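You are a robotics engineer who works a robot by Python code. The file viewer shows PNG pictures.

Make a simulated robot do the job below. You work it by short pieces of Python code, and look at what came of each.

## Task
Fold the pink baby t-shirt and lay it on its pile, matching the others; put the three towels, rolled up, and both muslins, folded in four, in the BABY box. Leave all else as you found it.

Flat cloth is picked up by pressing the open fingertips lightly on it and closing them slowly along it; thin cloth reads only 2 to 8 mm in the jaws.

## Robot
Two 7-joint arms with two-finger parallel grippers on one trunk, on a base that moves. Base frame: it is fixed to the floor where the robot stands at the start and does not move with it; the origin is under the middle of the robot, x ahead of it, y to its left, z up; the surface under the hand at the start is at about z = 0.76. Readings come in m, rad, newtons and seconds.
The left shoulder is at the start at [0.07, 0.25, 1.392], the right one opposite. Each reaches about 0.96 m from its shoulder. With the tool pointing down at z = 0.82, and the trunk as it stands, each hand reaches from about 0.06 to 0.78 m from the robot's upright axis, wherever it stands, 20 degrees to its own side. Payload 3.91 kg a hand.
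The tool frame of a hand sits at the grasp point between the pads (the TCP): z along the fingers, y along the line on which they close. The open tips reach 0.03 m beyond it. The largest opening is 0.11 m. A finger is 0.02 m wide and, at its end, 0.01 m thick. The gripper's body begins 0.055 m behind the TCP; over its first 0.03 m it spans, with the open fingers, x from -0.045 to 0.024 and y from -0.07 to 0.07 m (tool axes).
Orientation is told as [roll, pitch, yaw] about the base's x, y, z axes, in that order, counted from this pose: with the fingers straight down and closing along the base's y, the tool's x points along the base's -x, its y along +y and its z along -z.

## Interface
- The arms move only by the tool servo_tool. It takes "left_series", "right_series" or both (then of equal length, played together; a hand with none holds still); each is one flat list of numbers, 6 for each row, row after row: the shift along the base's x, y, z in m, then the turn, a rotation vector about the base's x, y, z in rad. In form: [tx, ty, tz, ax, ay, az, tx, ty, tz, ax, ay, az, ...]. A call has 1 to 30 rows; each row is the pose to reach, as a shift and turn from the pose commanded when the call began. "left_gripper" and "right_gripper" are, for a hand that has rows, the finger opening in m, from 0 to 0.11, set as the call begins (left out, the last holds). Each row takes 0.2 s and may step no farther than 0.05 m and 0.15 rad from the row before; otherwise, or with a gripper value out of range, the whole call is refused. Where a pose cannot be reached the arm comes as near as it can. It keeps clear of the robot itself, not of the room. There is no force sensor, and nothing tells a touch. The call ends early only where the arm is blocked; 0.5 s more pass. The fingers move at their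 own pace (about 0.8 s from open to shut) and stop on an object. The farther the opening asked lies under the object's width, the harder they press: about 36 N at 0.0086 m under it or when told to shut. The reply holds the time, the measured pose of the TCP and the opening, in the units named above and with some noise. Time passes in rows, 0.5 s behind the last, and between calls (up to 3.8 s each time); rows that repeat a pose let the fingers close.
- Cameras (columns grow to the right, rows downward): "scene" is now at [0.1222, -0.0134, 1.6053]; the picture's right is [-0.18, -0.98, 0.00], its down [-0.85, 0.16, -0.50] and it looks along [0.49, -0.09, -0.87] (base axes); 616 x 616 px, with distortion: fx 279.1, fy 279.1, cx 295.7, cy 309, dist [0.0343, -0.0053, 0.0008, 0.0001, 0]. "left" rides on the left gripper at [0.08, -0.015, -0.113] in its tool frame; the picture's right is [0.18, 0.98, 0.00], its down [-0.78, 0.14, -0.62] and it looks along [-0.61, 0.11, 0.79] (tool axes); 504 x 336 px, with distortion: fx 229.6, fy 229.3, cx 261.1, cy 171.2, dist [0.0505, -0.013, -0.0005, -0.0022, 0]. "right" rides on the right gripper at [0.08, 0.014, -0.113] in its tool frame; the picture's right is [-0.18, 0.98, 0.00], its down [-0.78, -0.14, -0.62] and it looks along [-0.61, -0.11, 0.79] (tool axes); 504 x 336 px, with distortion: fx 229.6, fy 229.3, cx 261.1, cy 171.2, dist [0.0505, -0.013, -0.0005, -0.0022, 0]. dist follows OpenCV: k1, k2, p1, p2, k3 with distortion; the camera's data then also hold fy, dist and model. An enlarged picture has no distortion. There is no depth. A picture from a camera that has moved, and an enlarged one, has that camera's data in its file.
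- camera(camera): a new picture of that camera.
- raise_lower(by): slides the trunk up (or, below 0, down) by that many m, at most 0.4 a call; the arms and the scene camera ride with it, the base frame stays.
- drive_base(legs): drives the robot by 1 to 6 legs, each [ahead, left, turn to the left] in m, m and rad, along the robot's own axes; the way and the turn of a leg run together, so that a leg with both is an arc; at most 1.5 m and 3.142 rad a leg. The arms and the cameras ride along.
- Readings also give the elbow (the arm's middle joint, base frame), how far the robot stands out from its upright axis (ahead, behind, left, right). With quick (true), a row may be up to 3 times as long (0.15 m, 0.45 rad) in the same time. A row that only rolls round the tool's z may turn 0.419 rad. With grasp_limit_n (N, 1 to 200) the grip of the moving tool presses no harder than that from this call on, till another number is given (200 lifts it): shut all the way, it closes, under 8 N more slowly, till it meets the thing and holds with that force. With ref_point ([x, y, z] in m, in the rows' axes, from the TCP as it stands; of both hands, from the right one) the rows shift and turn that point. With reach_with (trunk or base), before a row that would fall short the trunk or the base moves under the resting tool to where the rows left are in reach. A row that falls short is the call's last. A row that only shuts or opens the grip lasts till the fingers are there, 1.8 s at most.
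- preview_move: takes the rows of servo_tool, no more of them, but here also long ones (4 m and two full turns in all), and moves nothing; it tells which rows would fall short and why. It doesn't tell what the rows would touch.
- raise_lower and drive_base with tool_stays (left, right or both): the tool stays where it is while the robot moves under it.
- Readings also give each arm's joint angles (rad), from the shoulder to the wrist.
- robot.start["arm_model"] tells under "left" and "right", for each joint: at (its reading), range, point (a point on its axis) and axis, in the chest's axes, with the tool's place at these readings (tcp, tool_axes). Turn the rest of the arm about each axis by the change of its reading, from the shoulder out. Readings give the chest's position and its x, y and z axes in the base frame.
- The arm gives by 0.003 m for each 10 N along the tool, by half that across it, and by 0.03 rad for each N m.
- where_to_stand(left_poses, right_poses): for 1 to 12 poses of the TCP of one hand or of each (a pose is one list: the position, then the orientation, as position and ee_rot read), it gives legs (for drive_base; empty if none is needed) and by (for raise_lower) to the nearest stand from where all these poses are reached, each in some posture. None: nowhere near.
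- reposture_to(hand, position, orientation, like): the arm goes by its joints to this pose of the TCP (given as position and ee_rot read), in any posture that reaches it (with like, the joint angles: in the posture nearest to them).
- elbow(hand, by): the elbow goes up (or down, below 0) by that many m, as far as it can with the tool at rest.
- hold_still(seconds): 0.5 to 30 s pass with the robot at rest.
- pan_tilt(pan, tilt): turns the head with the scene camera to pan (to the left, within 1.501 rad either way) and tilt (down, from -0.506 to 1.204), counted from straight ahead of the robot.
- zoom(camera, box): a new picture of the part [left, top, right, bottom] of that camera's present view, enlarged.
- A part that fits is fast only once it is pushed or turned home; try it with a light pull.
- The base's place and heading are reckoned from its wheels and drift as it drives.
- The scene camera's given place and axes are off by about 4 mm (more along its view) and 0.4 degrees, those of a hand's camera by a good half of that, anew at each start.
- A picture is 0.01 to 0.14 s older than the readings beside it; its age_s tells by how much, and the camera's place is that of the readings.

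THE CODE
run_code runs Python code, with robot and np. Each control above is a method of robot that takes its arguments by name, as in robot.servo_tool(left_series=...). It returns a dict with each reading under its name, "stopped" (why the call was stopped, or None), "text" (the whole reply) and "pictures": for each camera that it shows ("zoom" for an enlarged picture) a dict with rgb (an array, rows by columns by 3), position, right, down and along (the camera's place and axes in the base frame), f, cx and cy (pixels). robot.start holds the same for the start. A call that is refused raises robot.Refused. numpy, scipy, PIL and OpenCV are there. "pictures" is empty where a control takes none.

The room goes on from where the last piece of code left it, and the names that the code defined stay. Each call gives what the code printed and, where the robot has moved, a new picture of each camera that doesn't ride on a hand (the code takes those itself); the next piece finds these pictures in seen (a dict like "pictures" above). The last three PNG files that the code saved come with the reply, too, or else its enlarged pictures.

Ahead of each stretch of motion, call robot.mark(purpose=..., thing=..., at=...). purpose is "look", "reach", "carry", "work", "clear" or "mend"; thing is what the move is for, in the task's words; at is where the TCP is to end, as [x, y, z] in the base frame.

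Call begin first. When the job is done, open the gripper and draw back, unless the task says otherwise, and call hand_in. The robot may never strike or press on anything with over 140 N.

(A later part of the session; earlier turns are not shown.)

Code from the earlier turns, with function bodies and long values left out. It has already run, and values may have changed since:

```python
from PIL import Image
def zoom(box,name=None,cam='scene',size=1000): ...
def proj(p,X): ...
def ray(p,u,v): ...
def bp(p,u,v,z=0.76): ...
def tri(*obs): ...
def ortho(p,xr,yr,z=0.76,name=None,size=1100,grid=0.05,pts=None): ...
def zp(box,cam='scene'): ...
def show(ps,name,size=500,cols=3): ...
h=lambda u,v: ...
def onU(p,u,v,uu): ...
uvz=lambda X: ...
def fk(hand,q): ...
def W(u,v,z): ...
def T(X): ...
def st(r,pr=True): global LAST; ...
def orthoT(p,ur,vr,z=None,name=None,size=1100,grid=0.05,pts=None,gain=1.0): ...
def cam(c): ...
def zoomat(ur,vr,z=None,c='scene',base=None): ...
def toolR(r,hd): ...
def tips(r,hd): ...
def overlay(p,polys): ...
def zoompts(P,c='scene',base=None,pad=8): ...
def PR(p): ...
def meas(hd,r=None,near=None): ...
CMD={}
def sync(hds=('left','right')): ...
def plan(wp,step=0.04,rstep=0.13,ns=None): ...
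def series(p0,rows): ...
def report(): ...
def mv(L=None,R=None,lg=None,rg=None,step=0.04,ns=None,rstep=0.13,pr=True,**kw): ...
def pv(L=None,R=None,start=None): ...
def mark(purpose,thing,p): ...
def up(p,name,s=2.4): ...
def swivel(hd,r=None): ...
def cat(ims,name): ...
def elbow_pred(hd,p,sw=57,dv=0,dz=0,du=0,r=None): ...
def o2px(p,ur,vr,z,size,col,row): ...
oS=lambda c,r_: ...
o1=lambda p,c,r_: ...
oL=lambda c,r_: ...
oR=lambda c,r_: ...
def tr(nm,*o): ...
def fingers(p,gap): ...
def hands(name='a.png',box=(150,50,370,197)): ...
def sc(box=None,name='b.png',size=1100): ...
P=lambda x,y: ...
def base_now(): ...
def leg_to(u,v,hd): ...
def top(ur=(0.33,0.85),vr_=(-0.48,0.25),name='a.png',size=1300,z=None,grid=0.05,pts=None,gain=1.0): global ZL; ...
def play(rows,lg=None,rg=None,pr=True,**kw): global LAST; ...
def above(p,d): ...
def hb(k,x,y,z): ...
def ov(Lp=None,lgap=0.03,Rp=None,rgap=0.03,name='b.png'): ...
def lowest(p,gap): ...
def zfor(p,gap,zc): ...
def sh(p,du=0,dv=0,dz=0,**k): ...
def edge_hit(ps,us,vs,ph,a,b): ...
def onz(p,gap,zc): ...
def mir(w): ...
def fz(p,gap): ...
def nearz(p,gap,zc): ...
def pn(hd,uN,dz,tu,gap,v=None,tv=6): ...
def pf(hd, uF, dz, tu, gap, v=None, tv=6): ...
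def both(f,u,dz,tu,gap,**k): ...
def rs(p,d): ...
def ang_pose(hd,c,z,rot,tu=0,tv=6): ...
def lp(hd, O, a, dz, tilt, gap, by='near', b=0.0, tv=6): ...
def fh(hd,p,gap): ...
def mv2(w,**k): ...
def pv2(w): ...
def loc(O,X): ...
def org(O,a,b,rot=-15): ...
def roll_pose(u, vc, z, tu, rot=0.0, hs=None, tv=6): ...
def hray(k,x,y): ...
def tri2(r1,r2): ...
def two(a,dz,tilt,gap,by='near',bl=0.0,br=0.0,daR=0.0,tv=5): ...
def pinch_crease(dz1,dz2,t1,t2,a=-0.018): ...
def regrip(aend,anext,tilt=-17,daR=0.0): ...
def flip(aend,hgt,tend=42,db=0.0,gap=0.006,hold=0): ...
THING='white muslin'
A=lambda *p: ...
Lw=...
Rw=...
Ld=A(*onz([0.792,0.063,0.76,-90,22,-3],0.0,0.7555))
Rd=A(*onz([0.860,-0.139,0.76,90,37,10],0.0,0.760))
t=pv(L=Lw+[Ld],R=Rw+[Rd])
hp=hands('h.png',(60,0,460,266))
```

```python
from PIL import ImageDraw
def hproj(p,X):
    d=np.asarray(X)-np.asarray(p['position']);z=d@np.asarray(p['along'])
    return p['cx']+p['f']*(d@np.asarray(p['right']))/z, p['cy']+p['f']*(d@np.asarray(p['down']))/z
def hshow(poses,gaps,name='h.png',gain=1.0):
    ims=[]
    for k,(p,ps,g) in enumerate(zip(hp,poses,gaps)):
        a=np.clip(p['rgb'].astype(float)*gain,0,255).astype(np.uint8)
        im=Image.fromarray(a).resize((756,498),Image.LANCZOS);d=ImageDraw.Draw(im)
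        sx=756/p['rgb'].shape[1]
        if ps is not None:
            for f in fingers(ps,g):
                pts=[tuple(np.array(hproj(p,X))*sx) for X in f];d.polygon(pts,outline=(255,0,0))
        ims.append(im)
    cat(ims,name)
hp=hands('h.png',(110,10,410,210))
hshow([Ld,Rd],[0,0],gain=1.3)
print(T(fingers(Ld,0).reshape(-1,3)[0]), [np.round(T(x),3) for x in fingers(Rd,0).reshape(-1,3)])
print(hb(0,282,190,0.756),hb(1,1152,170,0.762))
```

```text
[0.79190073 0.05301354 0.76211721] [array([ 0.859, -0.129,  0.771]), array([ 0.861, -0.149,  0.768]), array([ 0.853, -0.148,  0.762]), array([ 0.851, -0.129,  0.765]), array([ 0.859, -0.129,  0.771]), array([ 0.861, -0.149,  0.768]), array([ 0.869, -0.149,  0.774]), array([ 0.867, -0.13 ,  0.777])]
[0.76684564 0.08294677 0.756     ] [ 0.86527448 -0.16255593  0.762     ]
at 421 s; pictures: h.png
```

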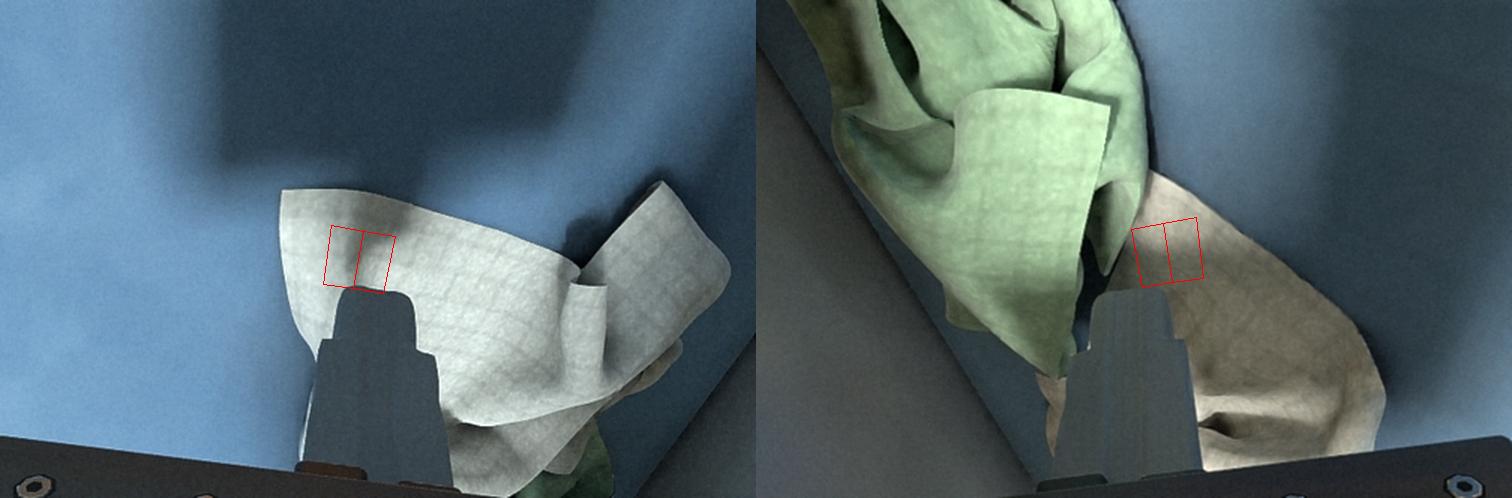

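```python
THING='white muslin'
mark('reach',THING,Ld)
Ld=onz(Ld,0,0.7575-0.002); Rd=onz(Rd,0,0.762-0.002)
print(Ld,Rd)
mv(L=[Ld],R=[Rd],step=0.02)
hp=hands('h.png',(110,10,410,210))
```

```text
[np.float64(0.792), np.float64(0.063), np.float64(0.7616066225424405), np.float64(-90.0), np.float64(22.0), np.float64(-3.0)] [np.float64(0.86), np.float64(-0.139), np.float64(0.7691737602414526), np.float64(90.0), np.float64(37.0), np.float64(10.0)]
t=422.6 | L [0.791 0.063 0.763] [-90  22  -3] err(mm) [-0.8  0.3  1.4] gap 0.0000 el [0.4  0.15 1.16] | R [ 0.859 -0.136  0.772] [90 37 10] err(mm) [-0.6  3.4  3. ] gap 0.0000 el [ 0.49 -0.38  1.14]
at 423 s; pictures: scene, h.png
```

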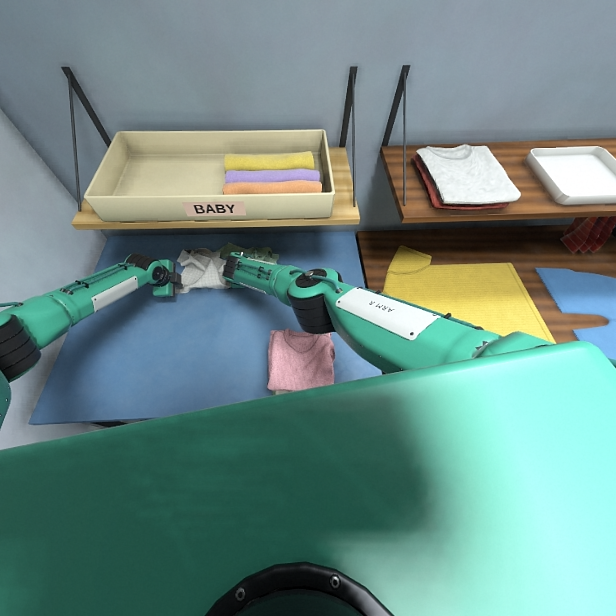

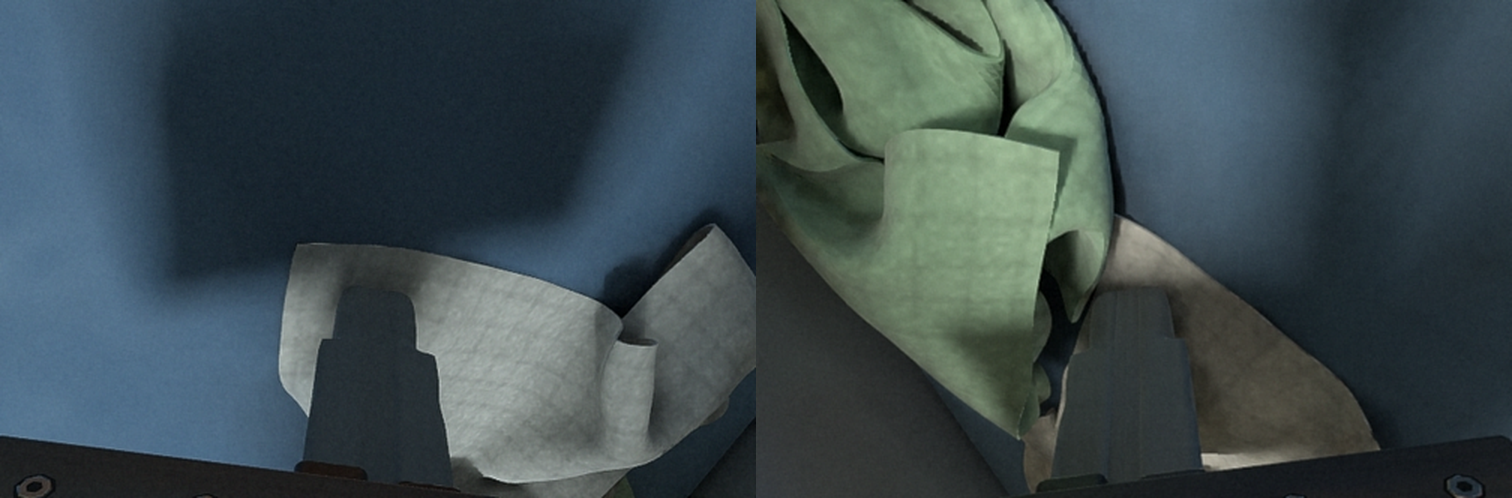

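```python
L1=onz([0.745,0.068,0,-90,18,-3],0,0.7575-0.003); R1=onz([0.785,-0.140,0,90,28,9],0,0.762-0.002)
L2=onz([0.675,0.080,0,-90,12,-2],0,0.7575-0.003); R2=onz([0.688,-0.162,0,90,12,6],0,0.762-0.002)
pv(L=[L1,L2],R=[R1,R2])
print(elbow_pred('left',L2,85))
mark('work',THING,L2)
mv(L=[L1,L2],R=[R1,R2],step=0.02)
hp=hands('h.png',(60,0,460,266))
top((0.5,1.04),(-0.35,0.25),name='t.png',size=1000)
```

```text
every row is in reach
(array([0.32 , 0.205, 1.137]), np.float64(0.651), np.float64(0.9))
t=425.1 | L [0.676 0.079 0.762] [-90  12  -2] err(mm) [ 1.2 -0.5  3. ] gap 0.0000 el [0.34 0.22 1.18] | R [ 0.687 -0.16   0.768] [90 12  6] err(mm) [-0.8  2.3  3.2] gap 0.0000 el [ 0.54 -0.5   1.15]
at 425 s; pictures: scene, h.png, t.png
```

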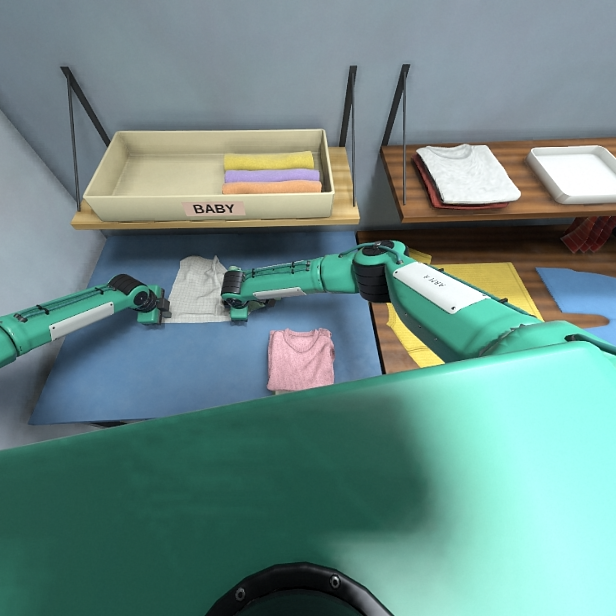

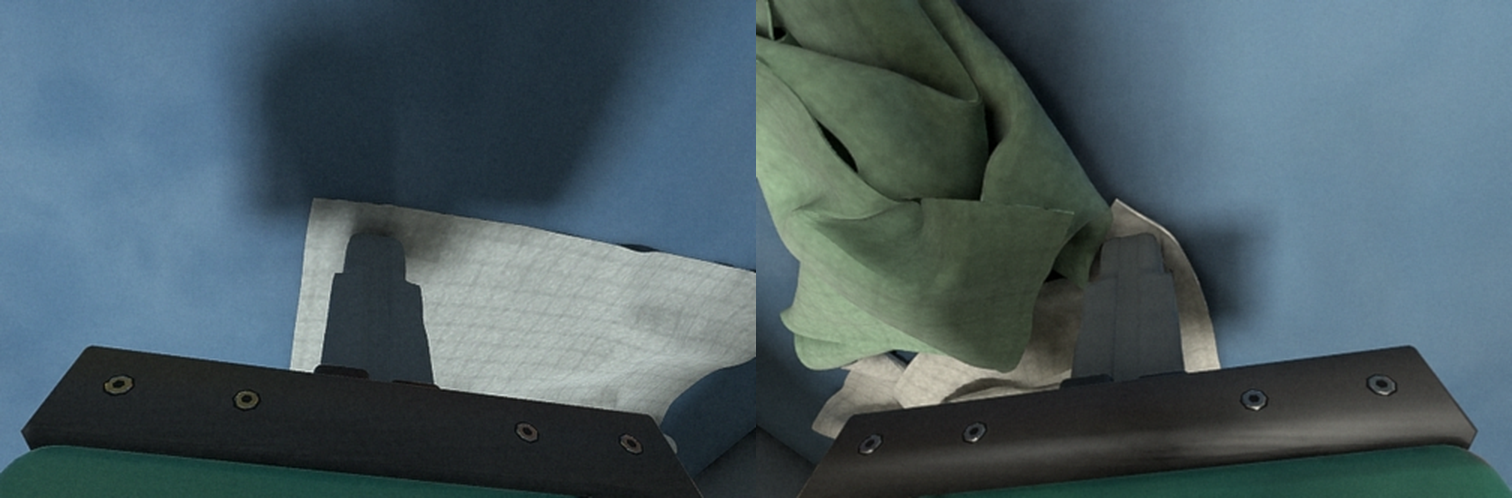

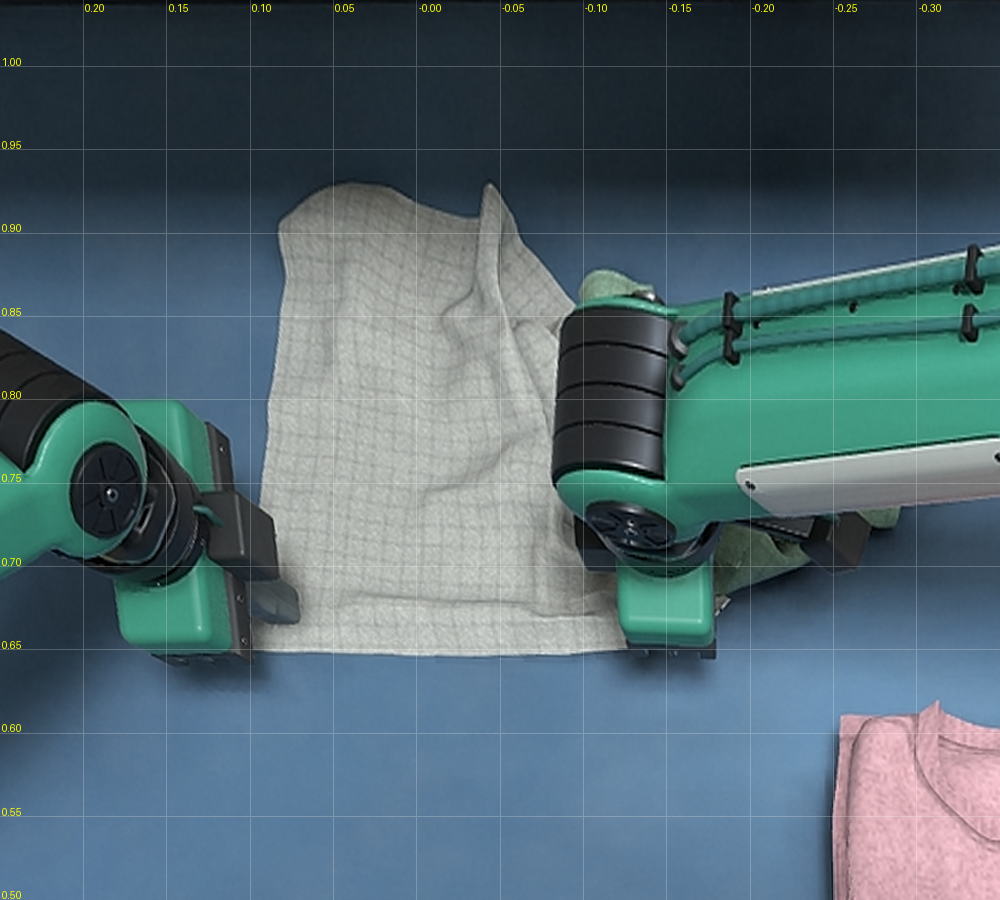

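```python
p1=zp((180,60,330,160),'right'); p2=robot.camera(camera='right')['pictures']['right']
cat([Image.fromarray(np.clip(p1['rgb']*1.4,0,255).astype(np.uint8)).resize((900,600),Image.LANCZOS),Image.fromarray(np.clip(p2['rgb']*1.4,0,255).astype(np.uint8)).resize((900,600),Image.LANCZOS)],'h.png')
p3=robot.camera(camera='left')['pictures']['left']
Image.fromarray(np.clip(p3['rgb']*1.3,0,255).astype(np.uint8)).resize((1200,800),Image.LANCZOS).save('l.png')
sc([150,230,310,350],'b.png',size=1100)
```

```text
at 425 s; pictures: h.png, l.png, b.png
```

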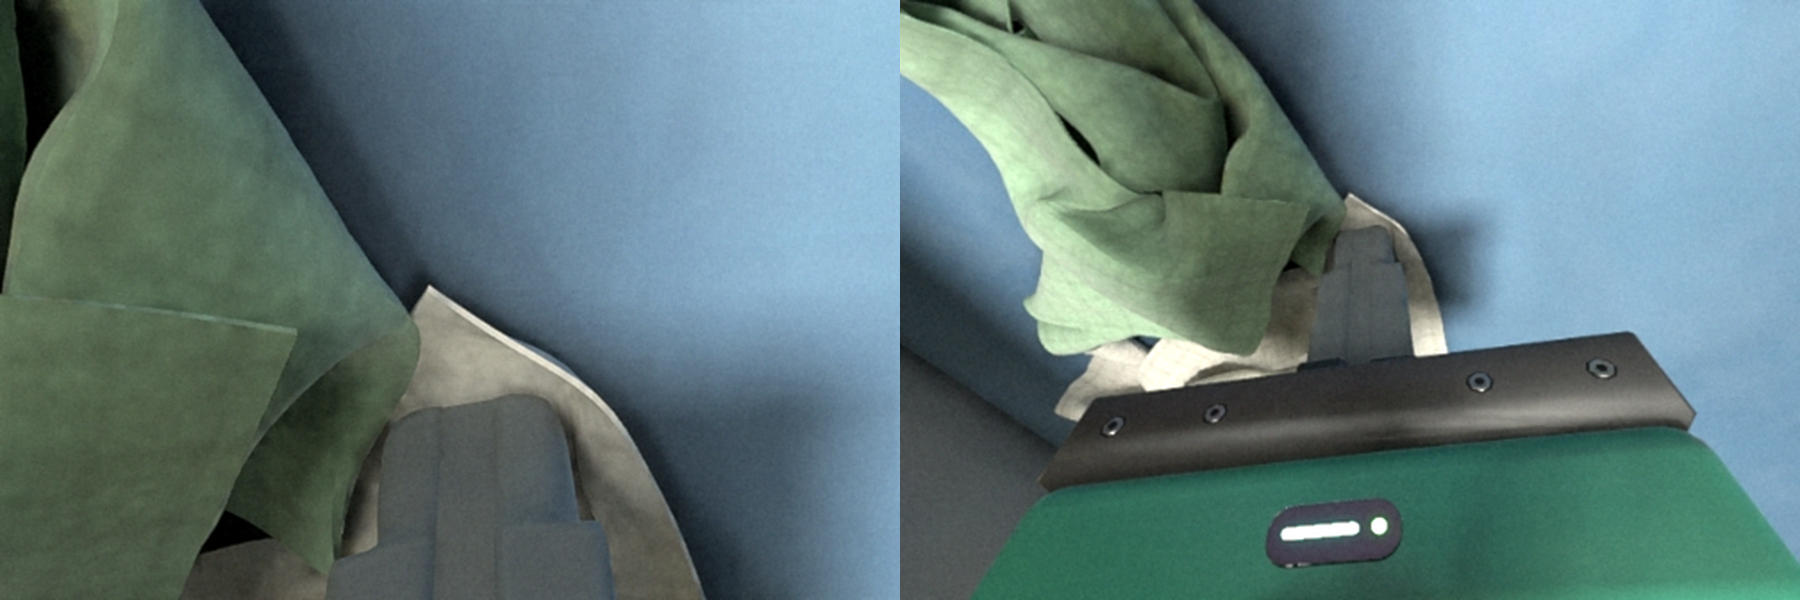

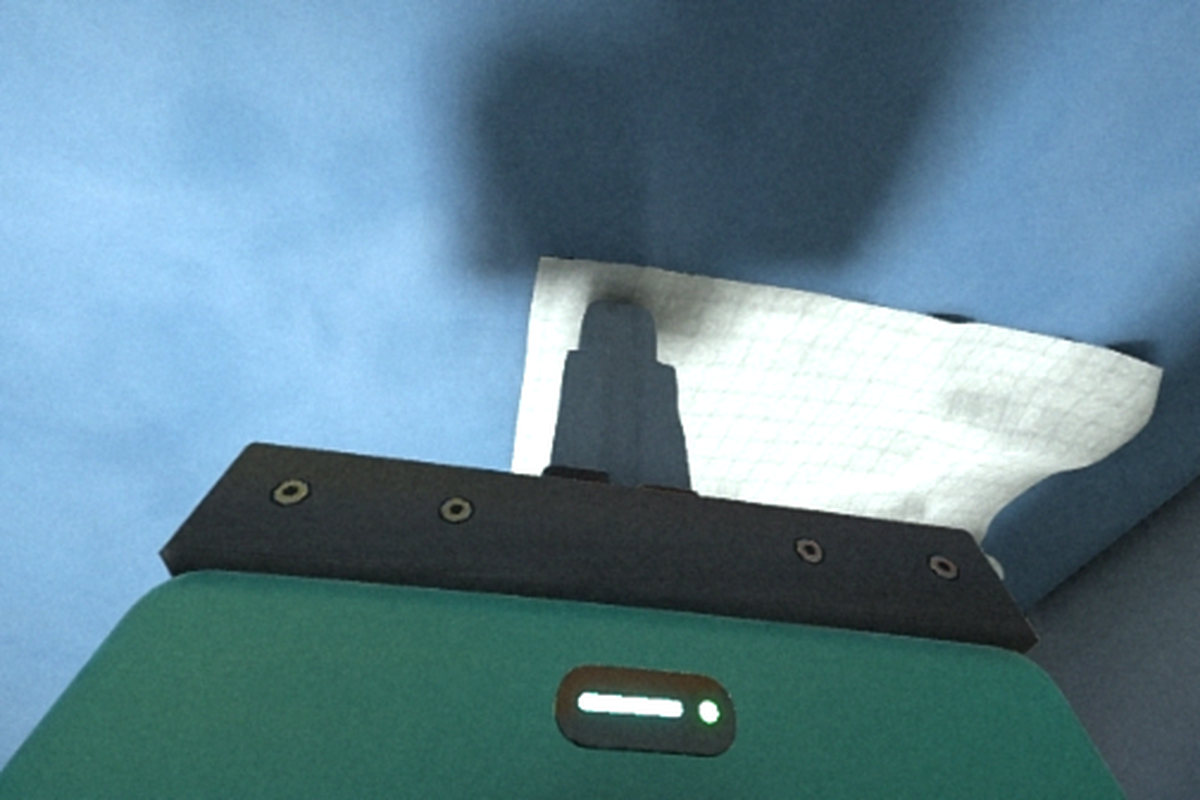

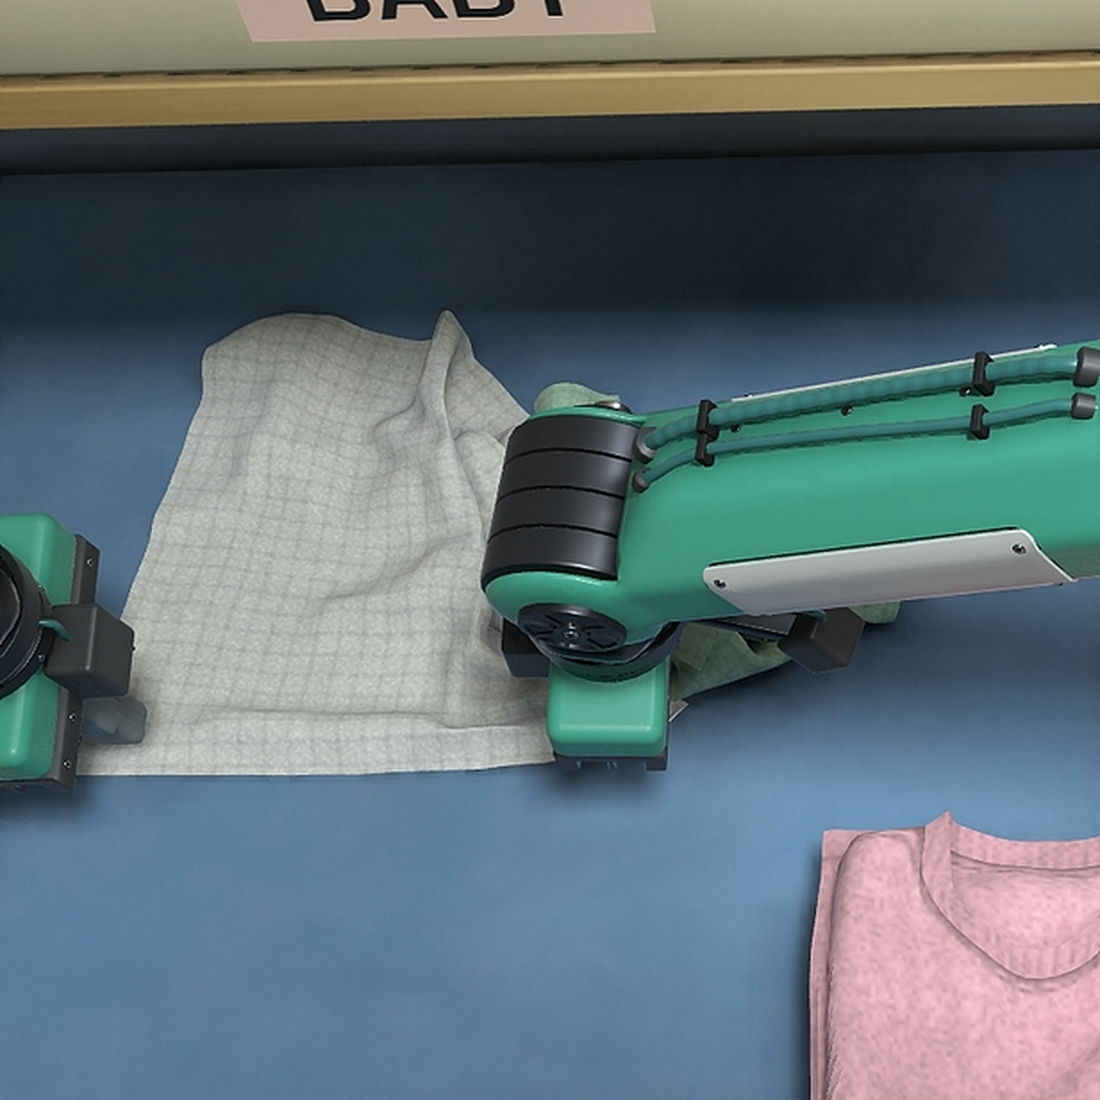

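```python
R3=[0.700,-0.185,0.845,90,20,6]
mark('reach','green muslin',R3)
mv(R=[sh(CMD['right'],0,0,0.02),R3],rg=0.035,step=0.035)
pr0=p2
p2=robot.camera(camera='right')['pictures']['right']
Image.fromarray(np.clip(p2['rgb']*1.4,0,255).astype(np.uint8)).resize((1512,1008),Image.LANCZOS).save('h.png')
top((0.55,1.0),(-0.45,0.15),name='t.png',size=1000)
```

```text
t=427.1 | L [0.676 0.079 0.762] [-90  12  -2] err(mm) [ 1.3 -0.5  3. ] gap 0.0000 el [0.34 0.22 1.18] | R [ 0.7   -0.185  0.845] [90 20  6] err(mm) [ 0.3 -0.1 -0.4] gap 0.0352 el [ 0.57 -0.55  1.19]
at 427 s; pictures: scene, h.png, t.png
```

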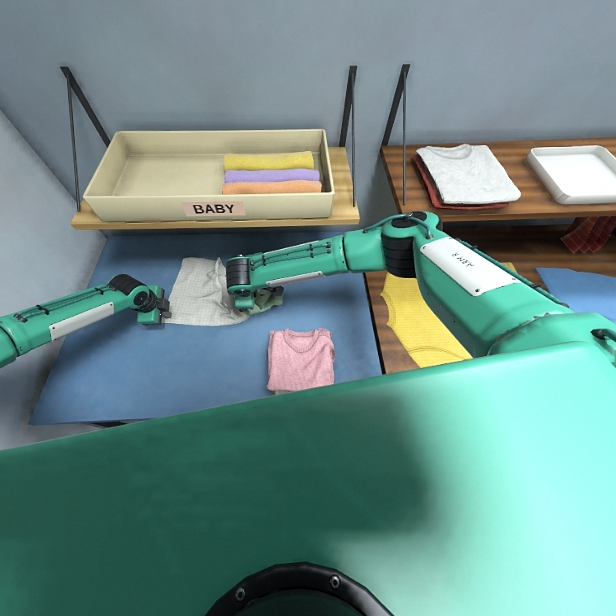

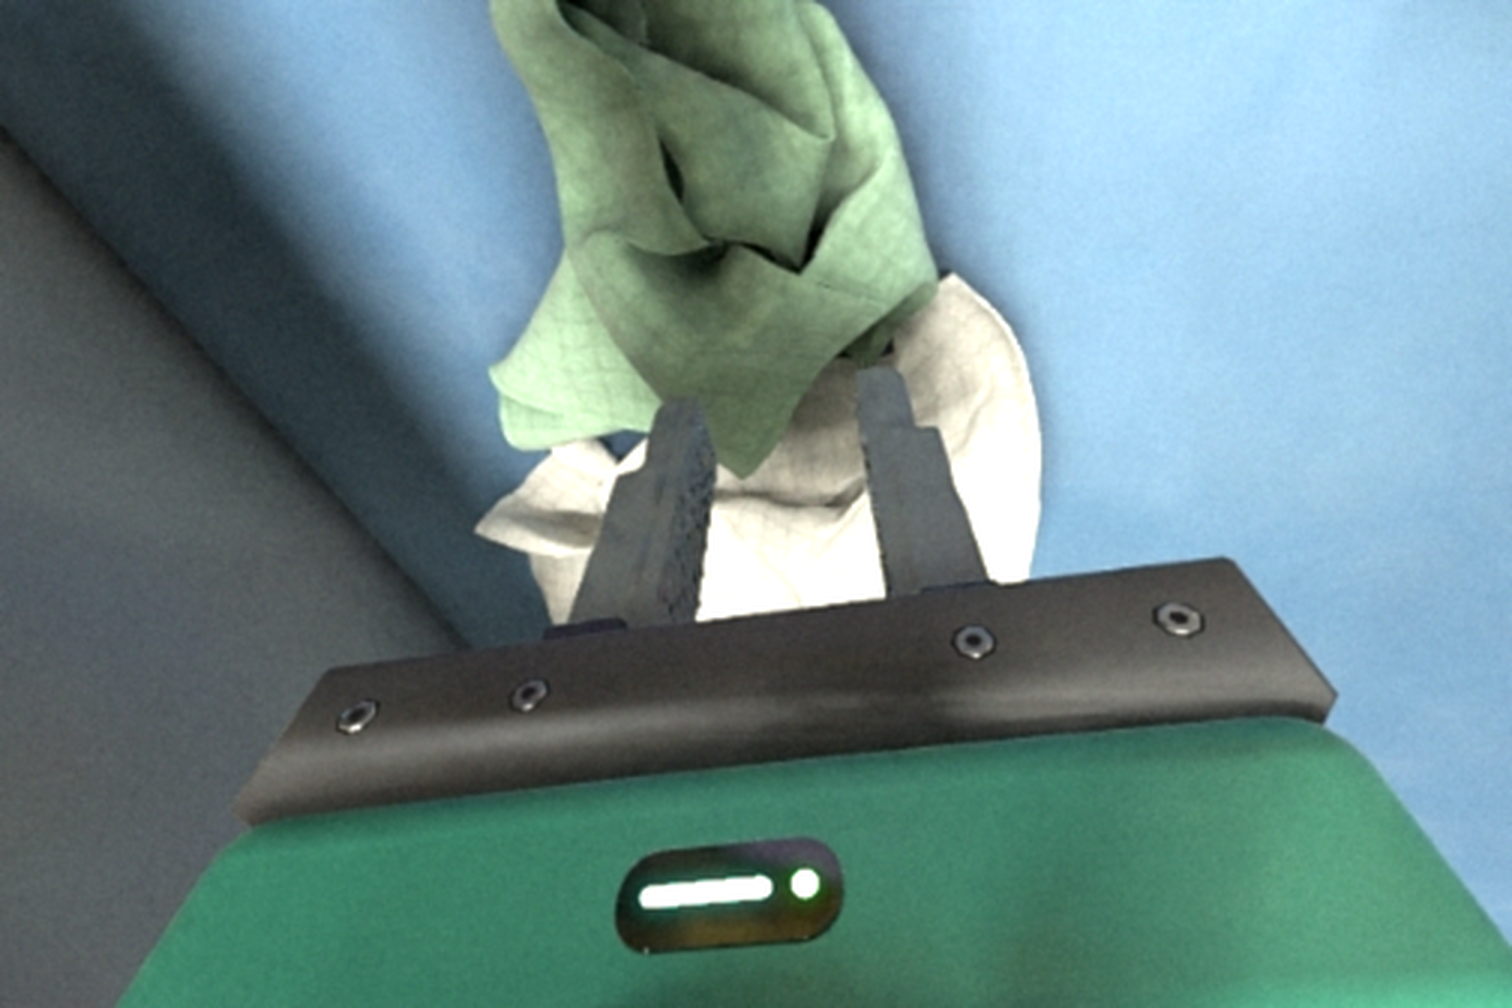

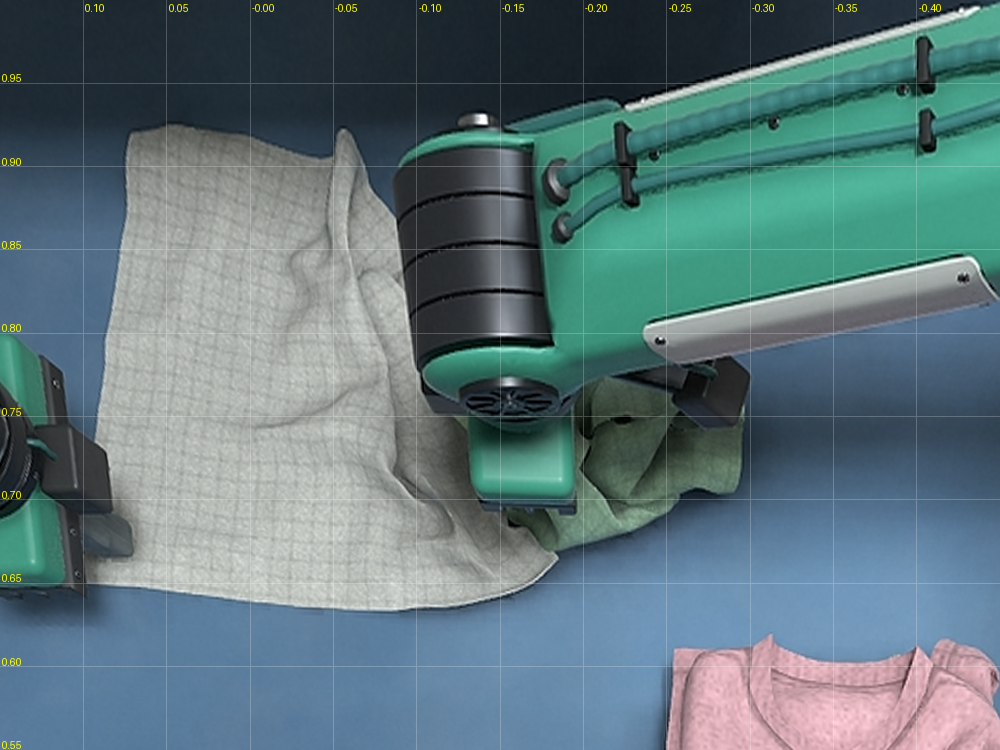

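```python
pz=zp((100,0,400,200),'right')
orthoT(pz,(0.6,0.95),(-0.35,-0.02),z=0.762,name='o.png',size=1000,grid=0.05,gain=1.2)
def pray(p,x,y):
    a=T(bp(p,x,y,1.0));b=T(bp(p,x,y,0.5));return np.array(a),(np.array(b)-np.array(a))/np.linalg.norm(np.array(b)-np.array(a))
# triangulate the green free corner & white corner
print(tri2(pray(pr0,(1306-900)/900*504,206/600*336),pray(p2,886/3,301/3)))
print(tri2(pray(pr0,(1349-900)/900*504,193/600*336),pray(p2,950/3,273/3)))
```

```text
(array([ 0.6792, -0.2082,  0.8235]), 0.0088)
(array([ 0.6619, -0.2225,  0.8426]), 0.0066)
at 427 s; pictures: o.png
```

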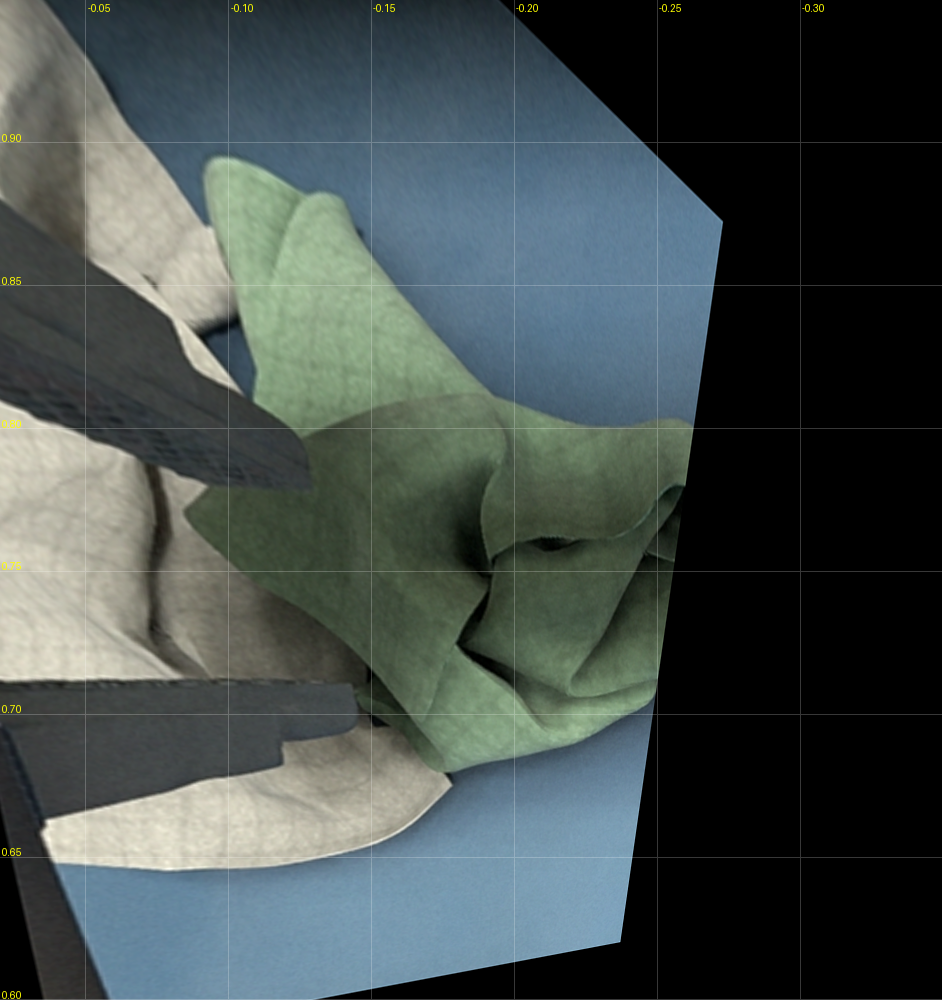

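```python
Ra=onz([0.752,-0.212,0,90,14,4],0.02,0.7635)
Rb=onz([0.775,-0.375,0,90,14,0],0.02,0.7635)
pv(R=[sh(Ra,-0.005,0,0.035),Ra,Rb])
mark('reach','green muslin',Ra)
mv(R=[sh(Ra,-0.008,0.002,0.04),Ra],rg=0.02,step=[0.035,0.02])
mark('carry','green muslin',Rb)
mv(R=[Rb],step=0.025)
p2=robot.camera(camera='right')['pictures']['right']
Image.fromarray(np.clip(p2['rgb']*1.2,0,255).astype(np.uint8)).resize((1008,672),Image.LANCZOS).save('h.png')
top((0.55,1.0),(-0.55,0.15),name='t.png',size=1100)
```

```text
every row is in reach
t=428.3 | L [0.676 0.08  0.762] [-90  12  -2] err(mm) [ 0.9 -0.4  3. ] gap 0.0000 el [0.34 0.22 1.18] | R [ 0.752 -0.212  0.773] [90 14  4] err(mm) [-0.  -0.2  2.3] gap 0.0196 el [ 0.56 -0.52  1.16] 
t=430.3 | L [0.676 0.078 0.762] [-90  12  -2] err(mm) [ 1.1 -1.6  3.1] gap 0.0000 el [0.34 0.21 1.18] | R [ 0.775 -0.374  0.772] [90 14  0] err(mm) [-0.1  0.5  1.4] gap 0.0200 el [ 0.56 -0.65  1.18]
at 431 s; pictures: scene, h.png, t.png
```

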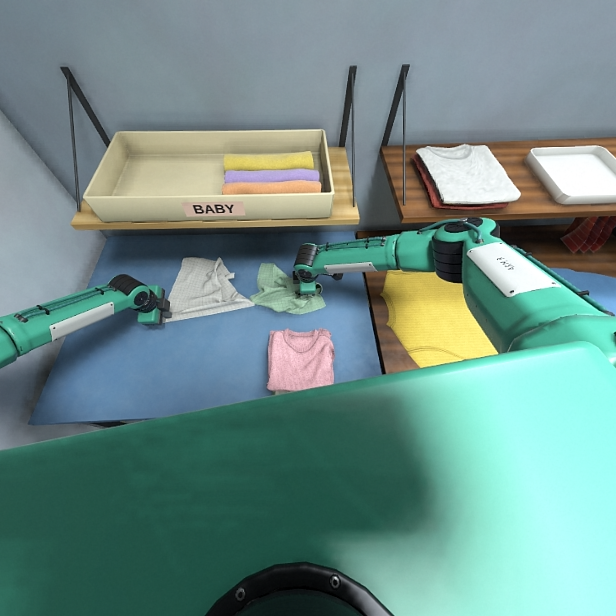

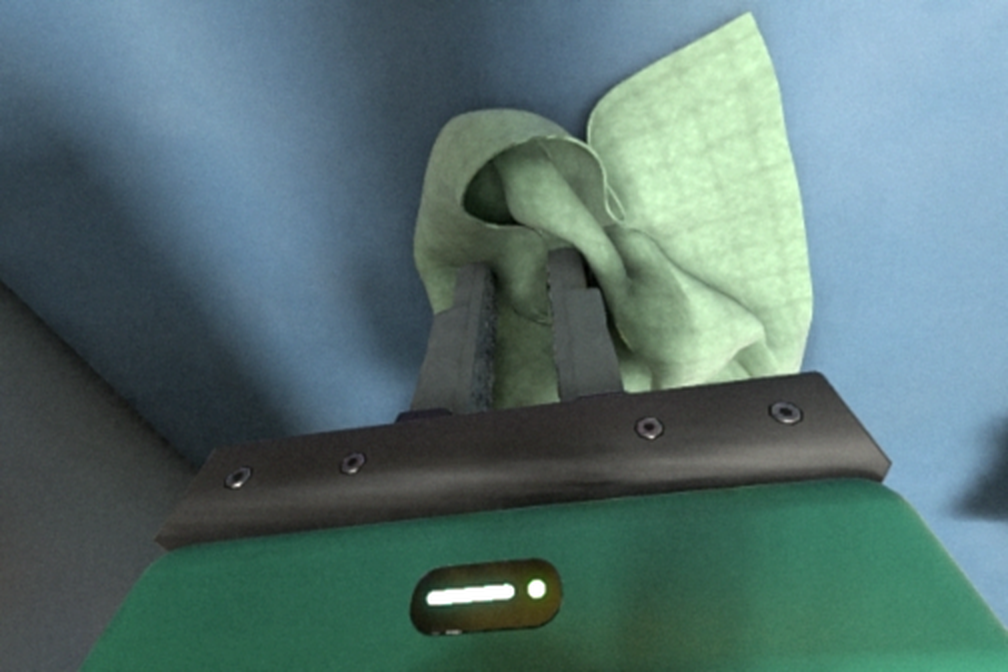

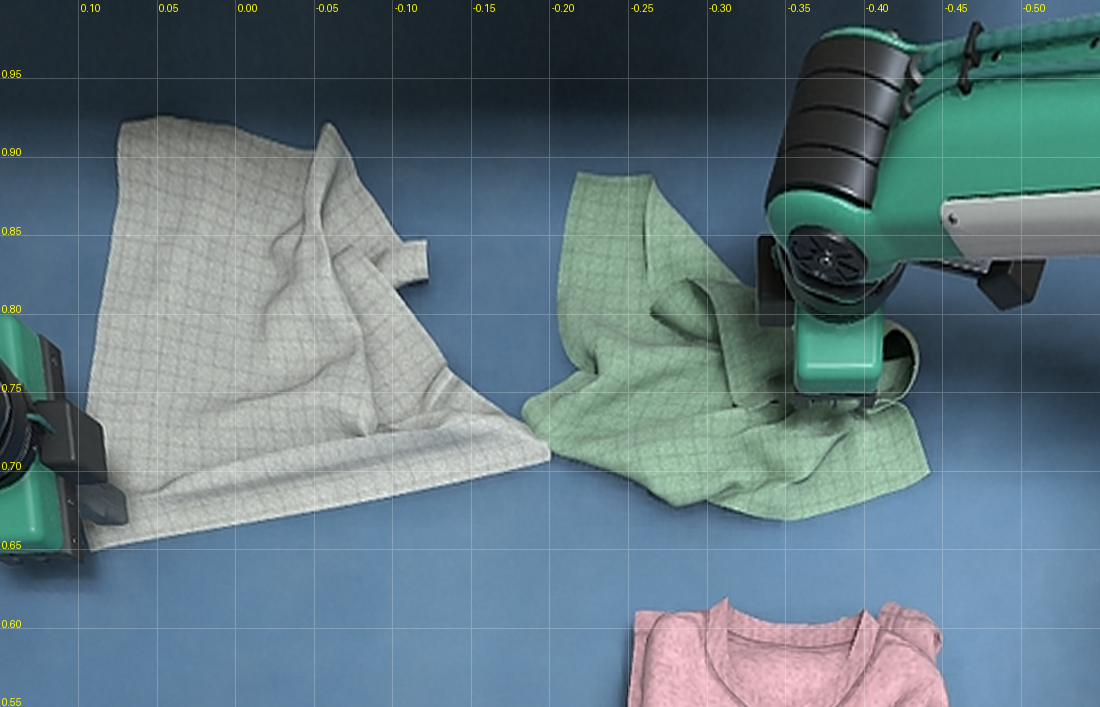

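```python
sc([228,282,276,322],'b.png',size=1000)
top((0.62,0.92),(-0.46,-0.08),name='t.png',size=1200,grid=0.05)
```

```text
at 431 s; pictures: b.png, t.png
```

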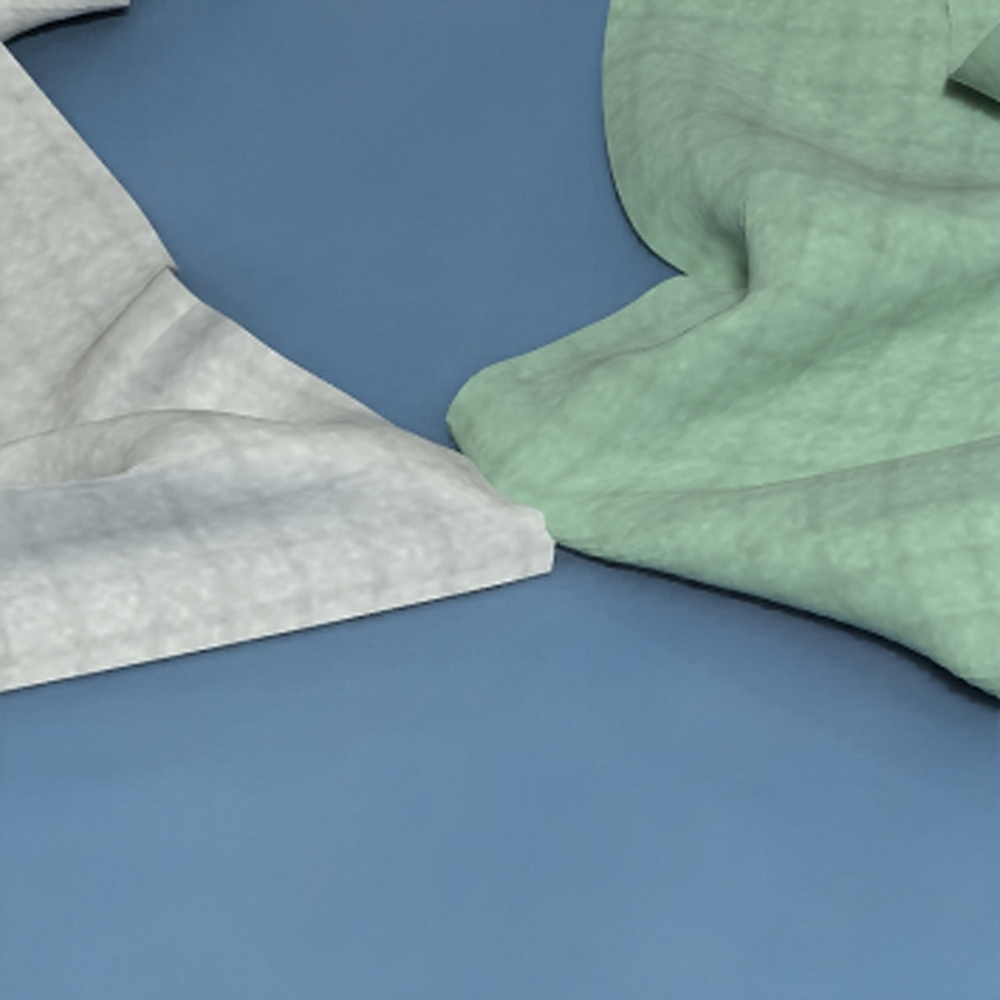

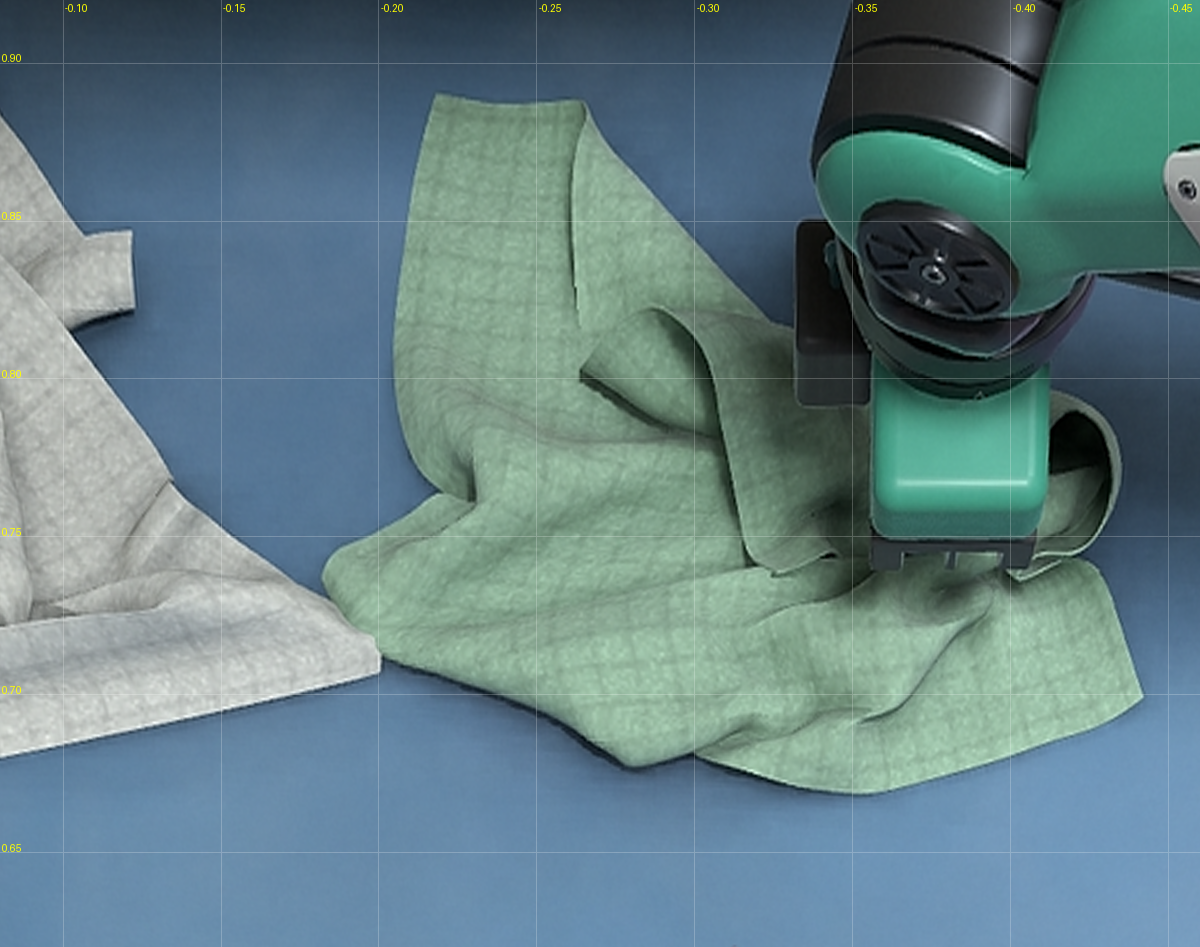

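```python
mark('mend','green muslin',sh(CMD['right'],0,-0.035,0.01))
mv(R=[sh(CMD['right'],0,0,-0.001)],rg=0,ns=[3],grasp_limit_n=30)
mv(R=[sh(CMD['right'],0.004,-0.035,0.010)],step=0.012)
top((0.55,1.0),(-0.55,0.15),name='t.png',size=1100)
sc([228,282,276,322],'b.png',size=800)
```

```text
t=431.9 | L [0.676 0.079 0.762] [-90  12  -2] err(mm) [ 1.  -1.2  3.1] gap 0.0000 el [0.34 0.21 1.18] | R [ 0.776 -0.375  0.772] [90 14  0] err(mm) [1.  0.4 2.8] gap 0.0022 el [ 0.56 -0.65  1.18] 
t=433.8 | L [0.675 0.079 0.761] [-90  12  -2] err(mm) [ 0.5 -1.   1.9] gap 0.0000 el [0.34 0.21 1.18] | R [ 0.779 -0.41   0.78 ] [90 14  0] err(mm) [-0.1  0.1  0.5] gap 0.0022 el [ 0.56 -0.68  1.19]
at 434 s; pictures: scene, t.png, b.png
```

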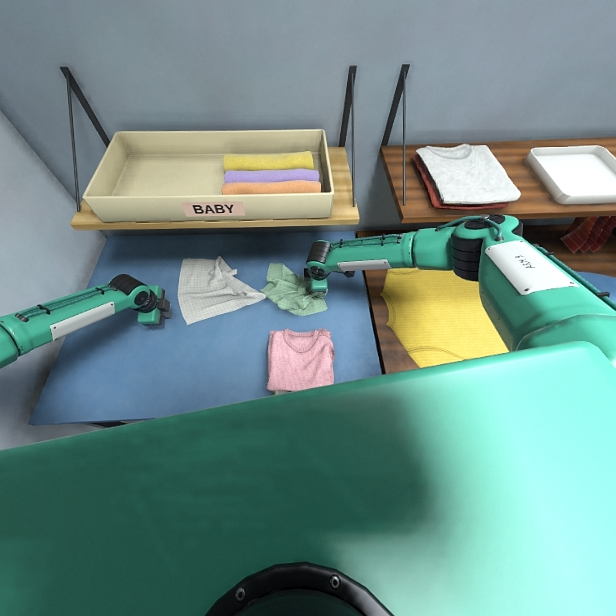

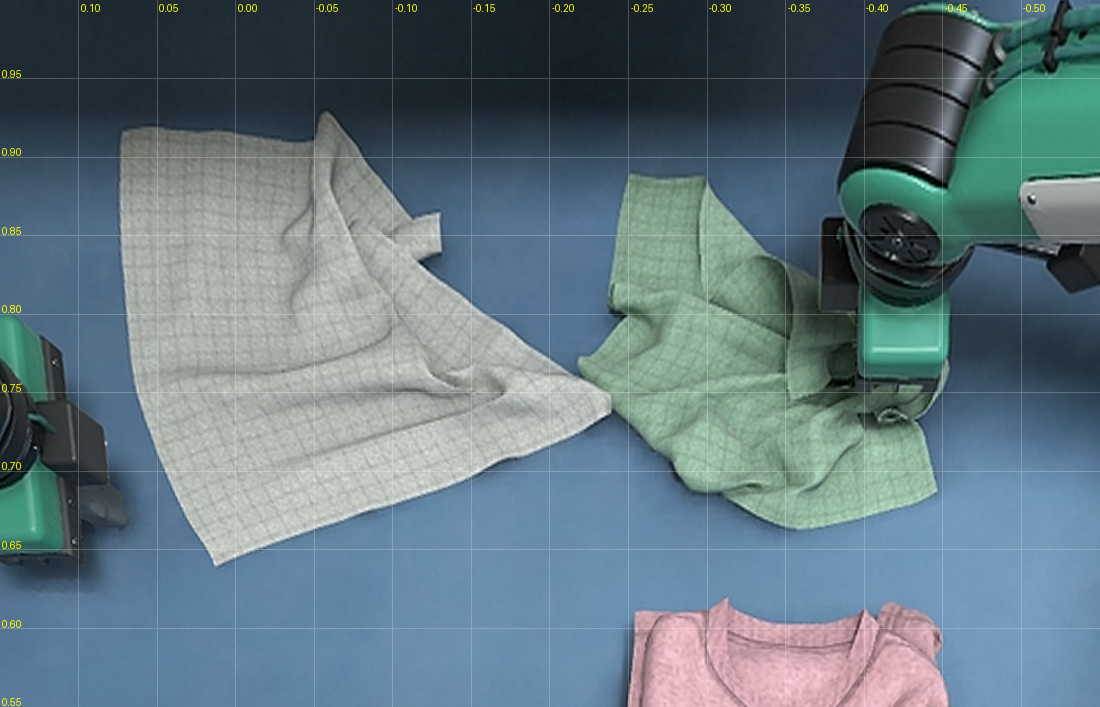

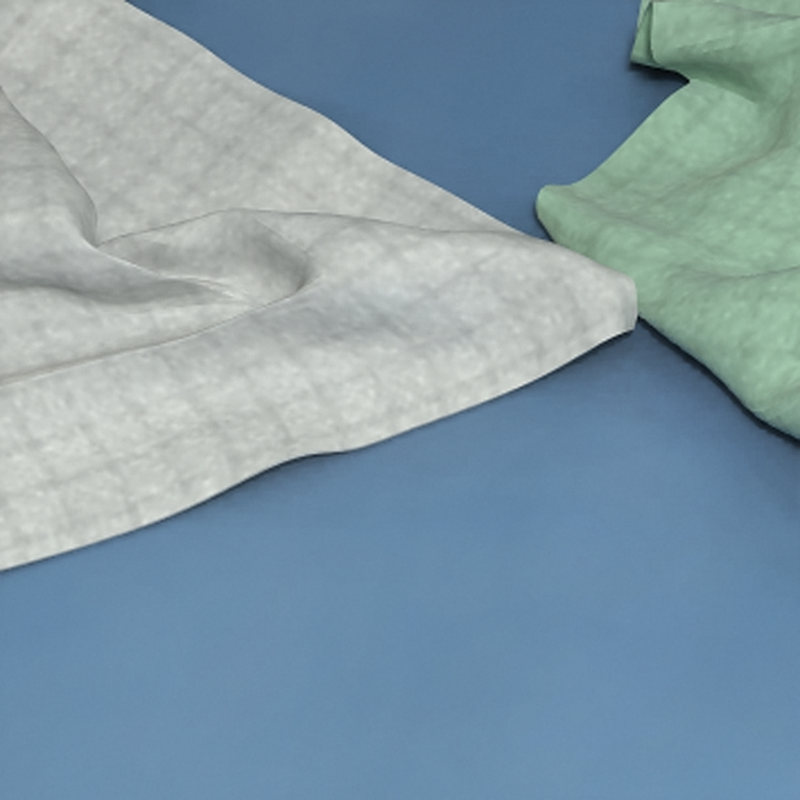

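```python
La=[0.738,-0.175,0.800,-90,14,-8]
pv(L=[sh(CMD['left'],0,-0.01,0.03),La])
mark('mend',THING,La)
mv(L=[sh(CMD['left'],0.003,-0.015,0.028),sh(La,-0.02,0.08,0.015),La],lg=0.05,step=0.04)
p1=zp((170,30,350,150),'left')
Image.fromarray(np.clip(p1['rgb']*1.3,0,255).astype(np.uint8)).resize((1350,900),Image.LANCZOS).save('h.png')
```

```text
every row is in reach
t=436.7 | L [ 0.738 -0.175  0.8  ] [-90  14  -8] err(mm) [0.  0.1 0.3] gap 0.0503 el [0.43 0.09 1.15] | R [ 0.779 -0.41   0.78 ] [90 14  0] err(mm) [0.  0.1 0.3] gap 0.0022 el [ 0.56 -0.68  1.19]
at 437 s; pictures: scene, h.png
```

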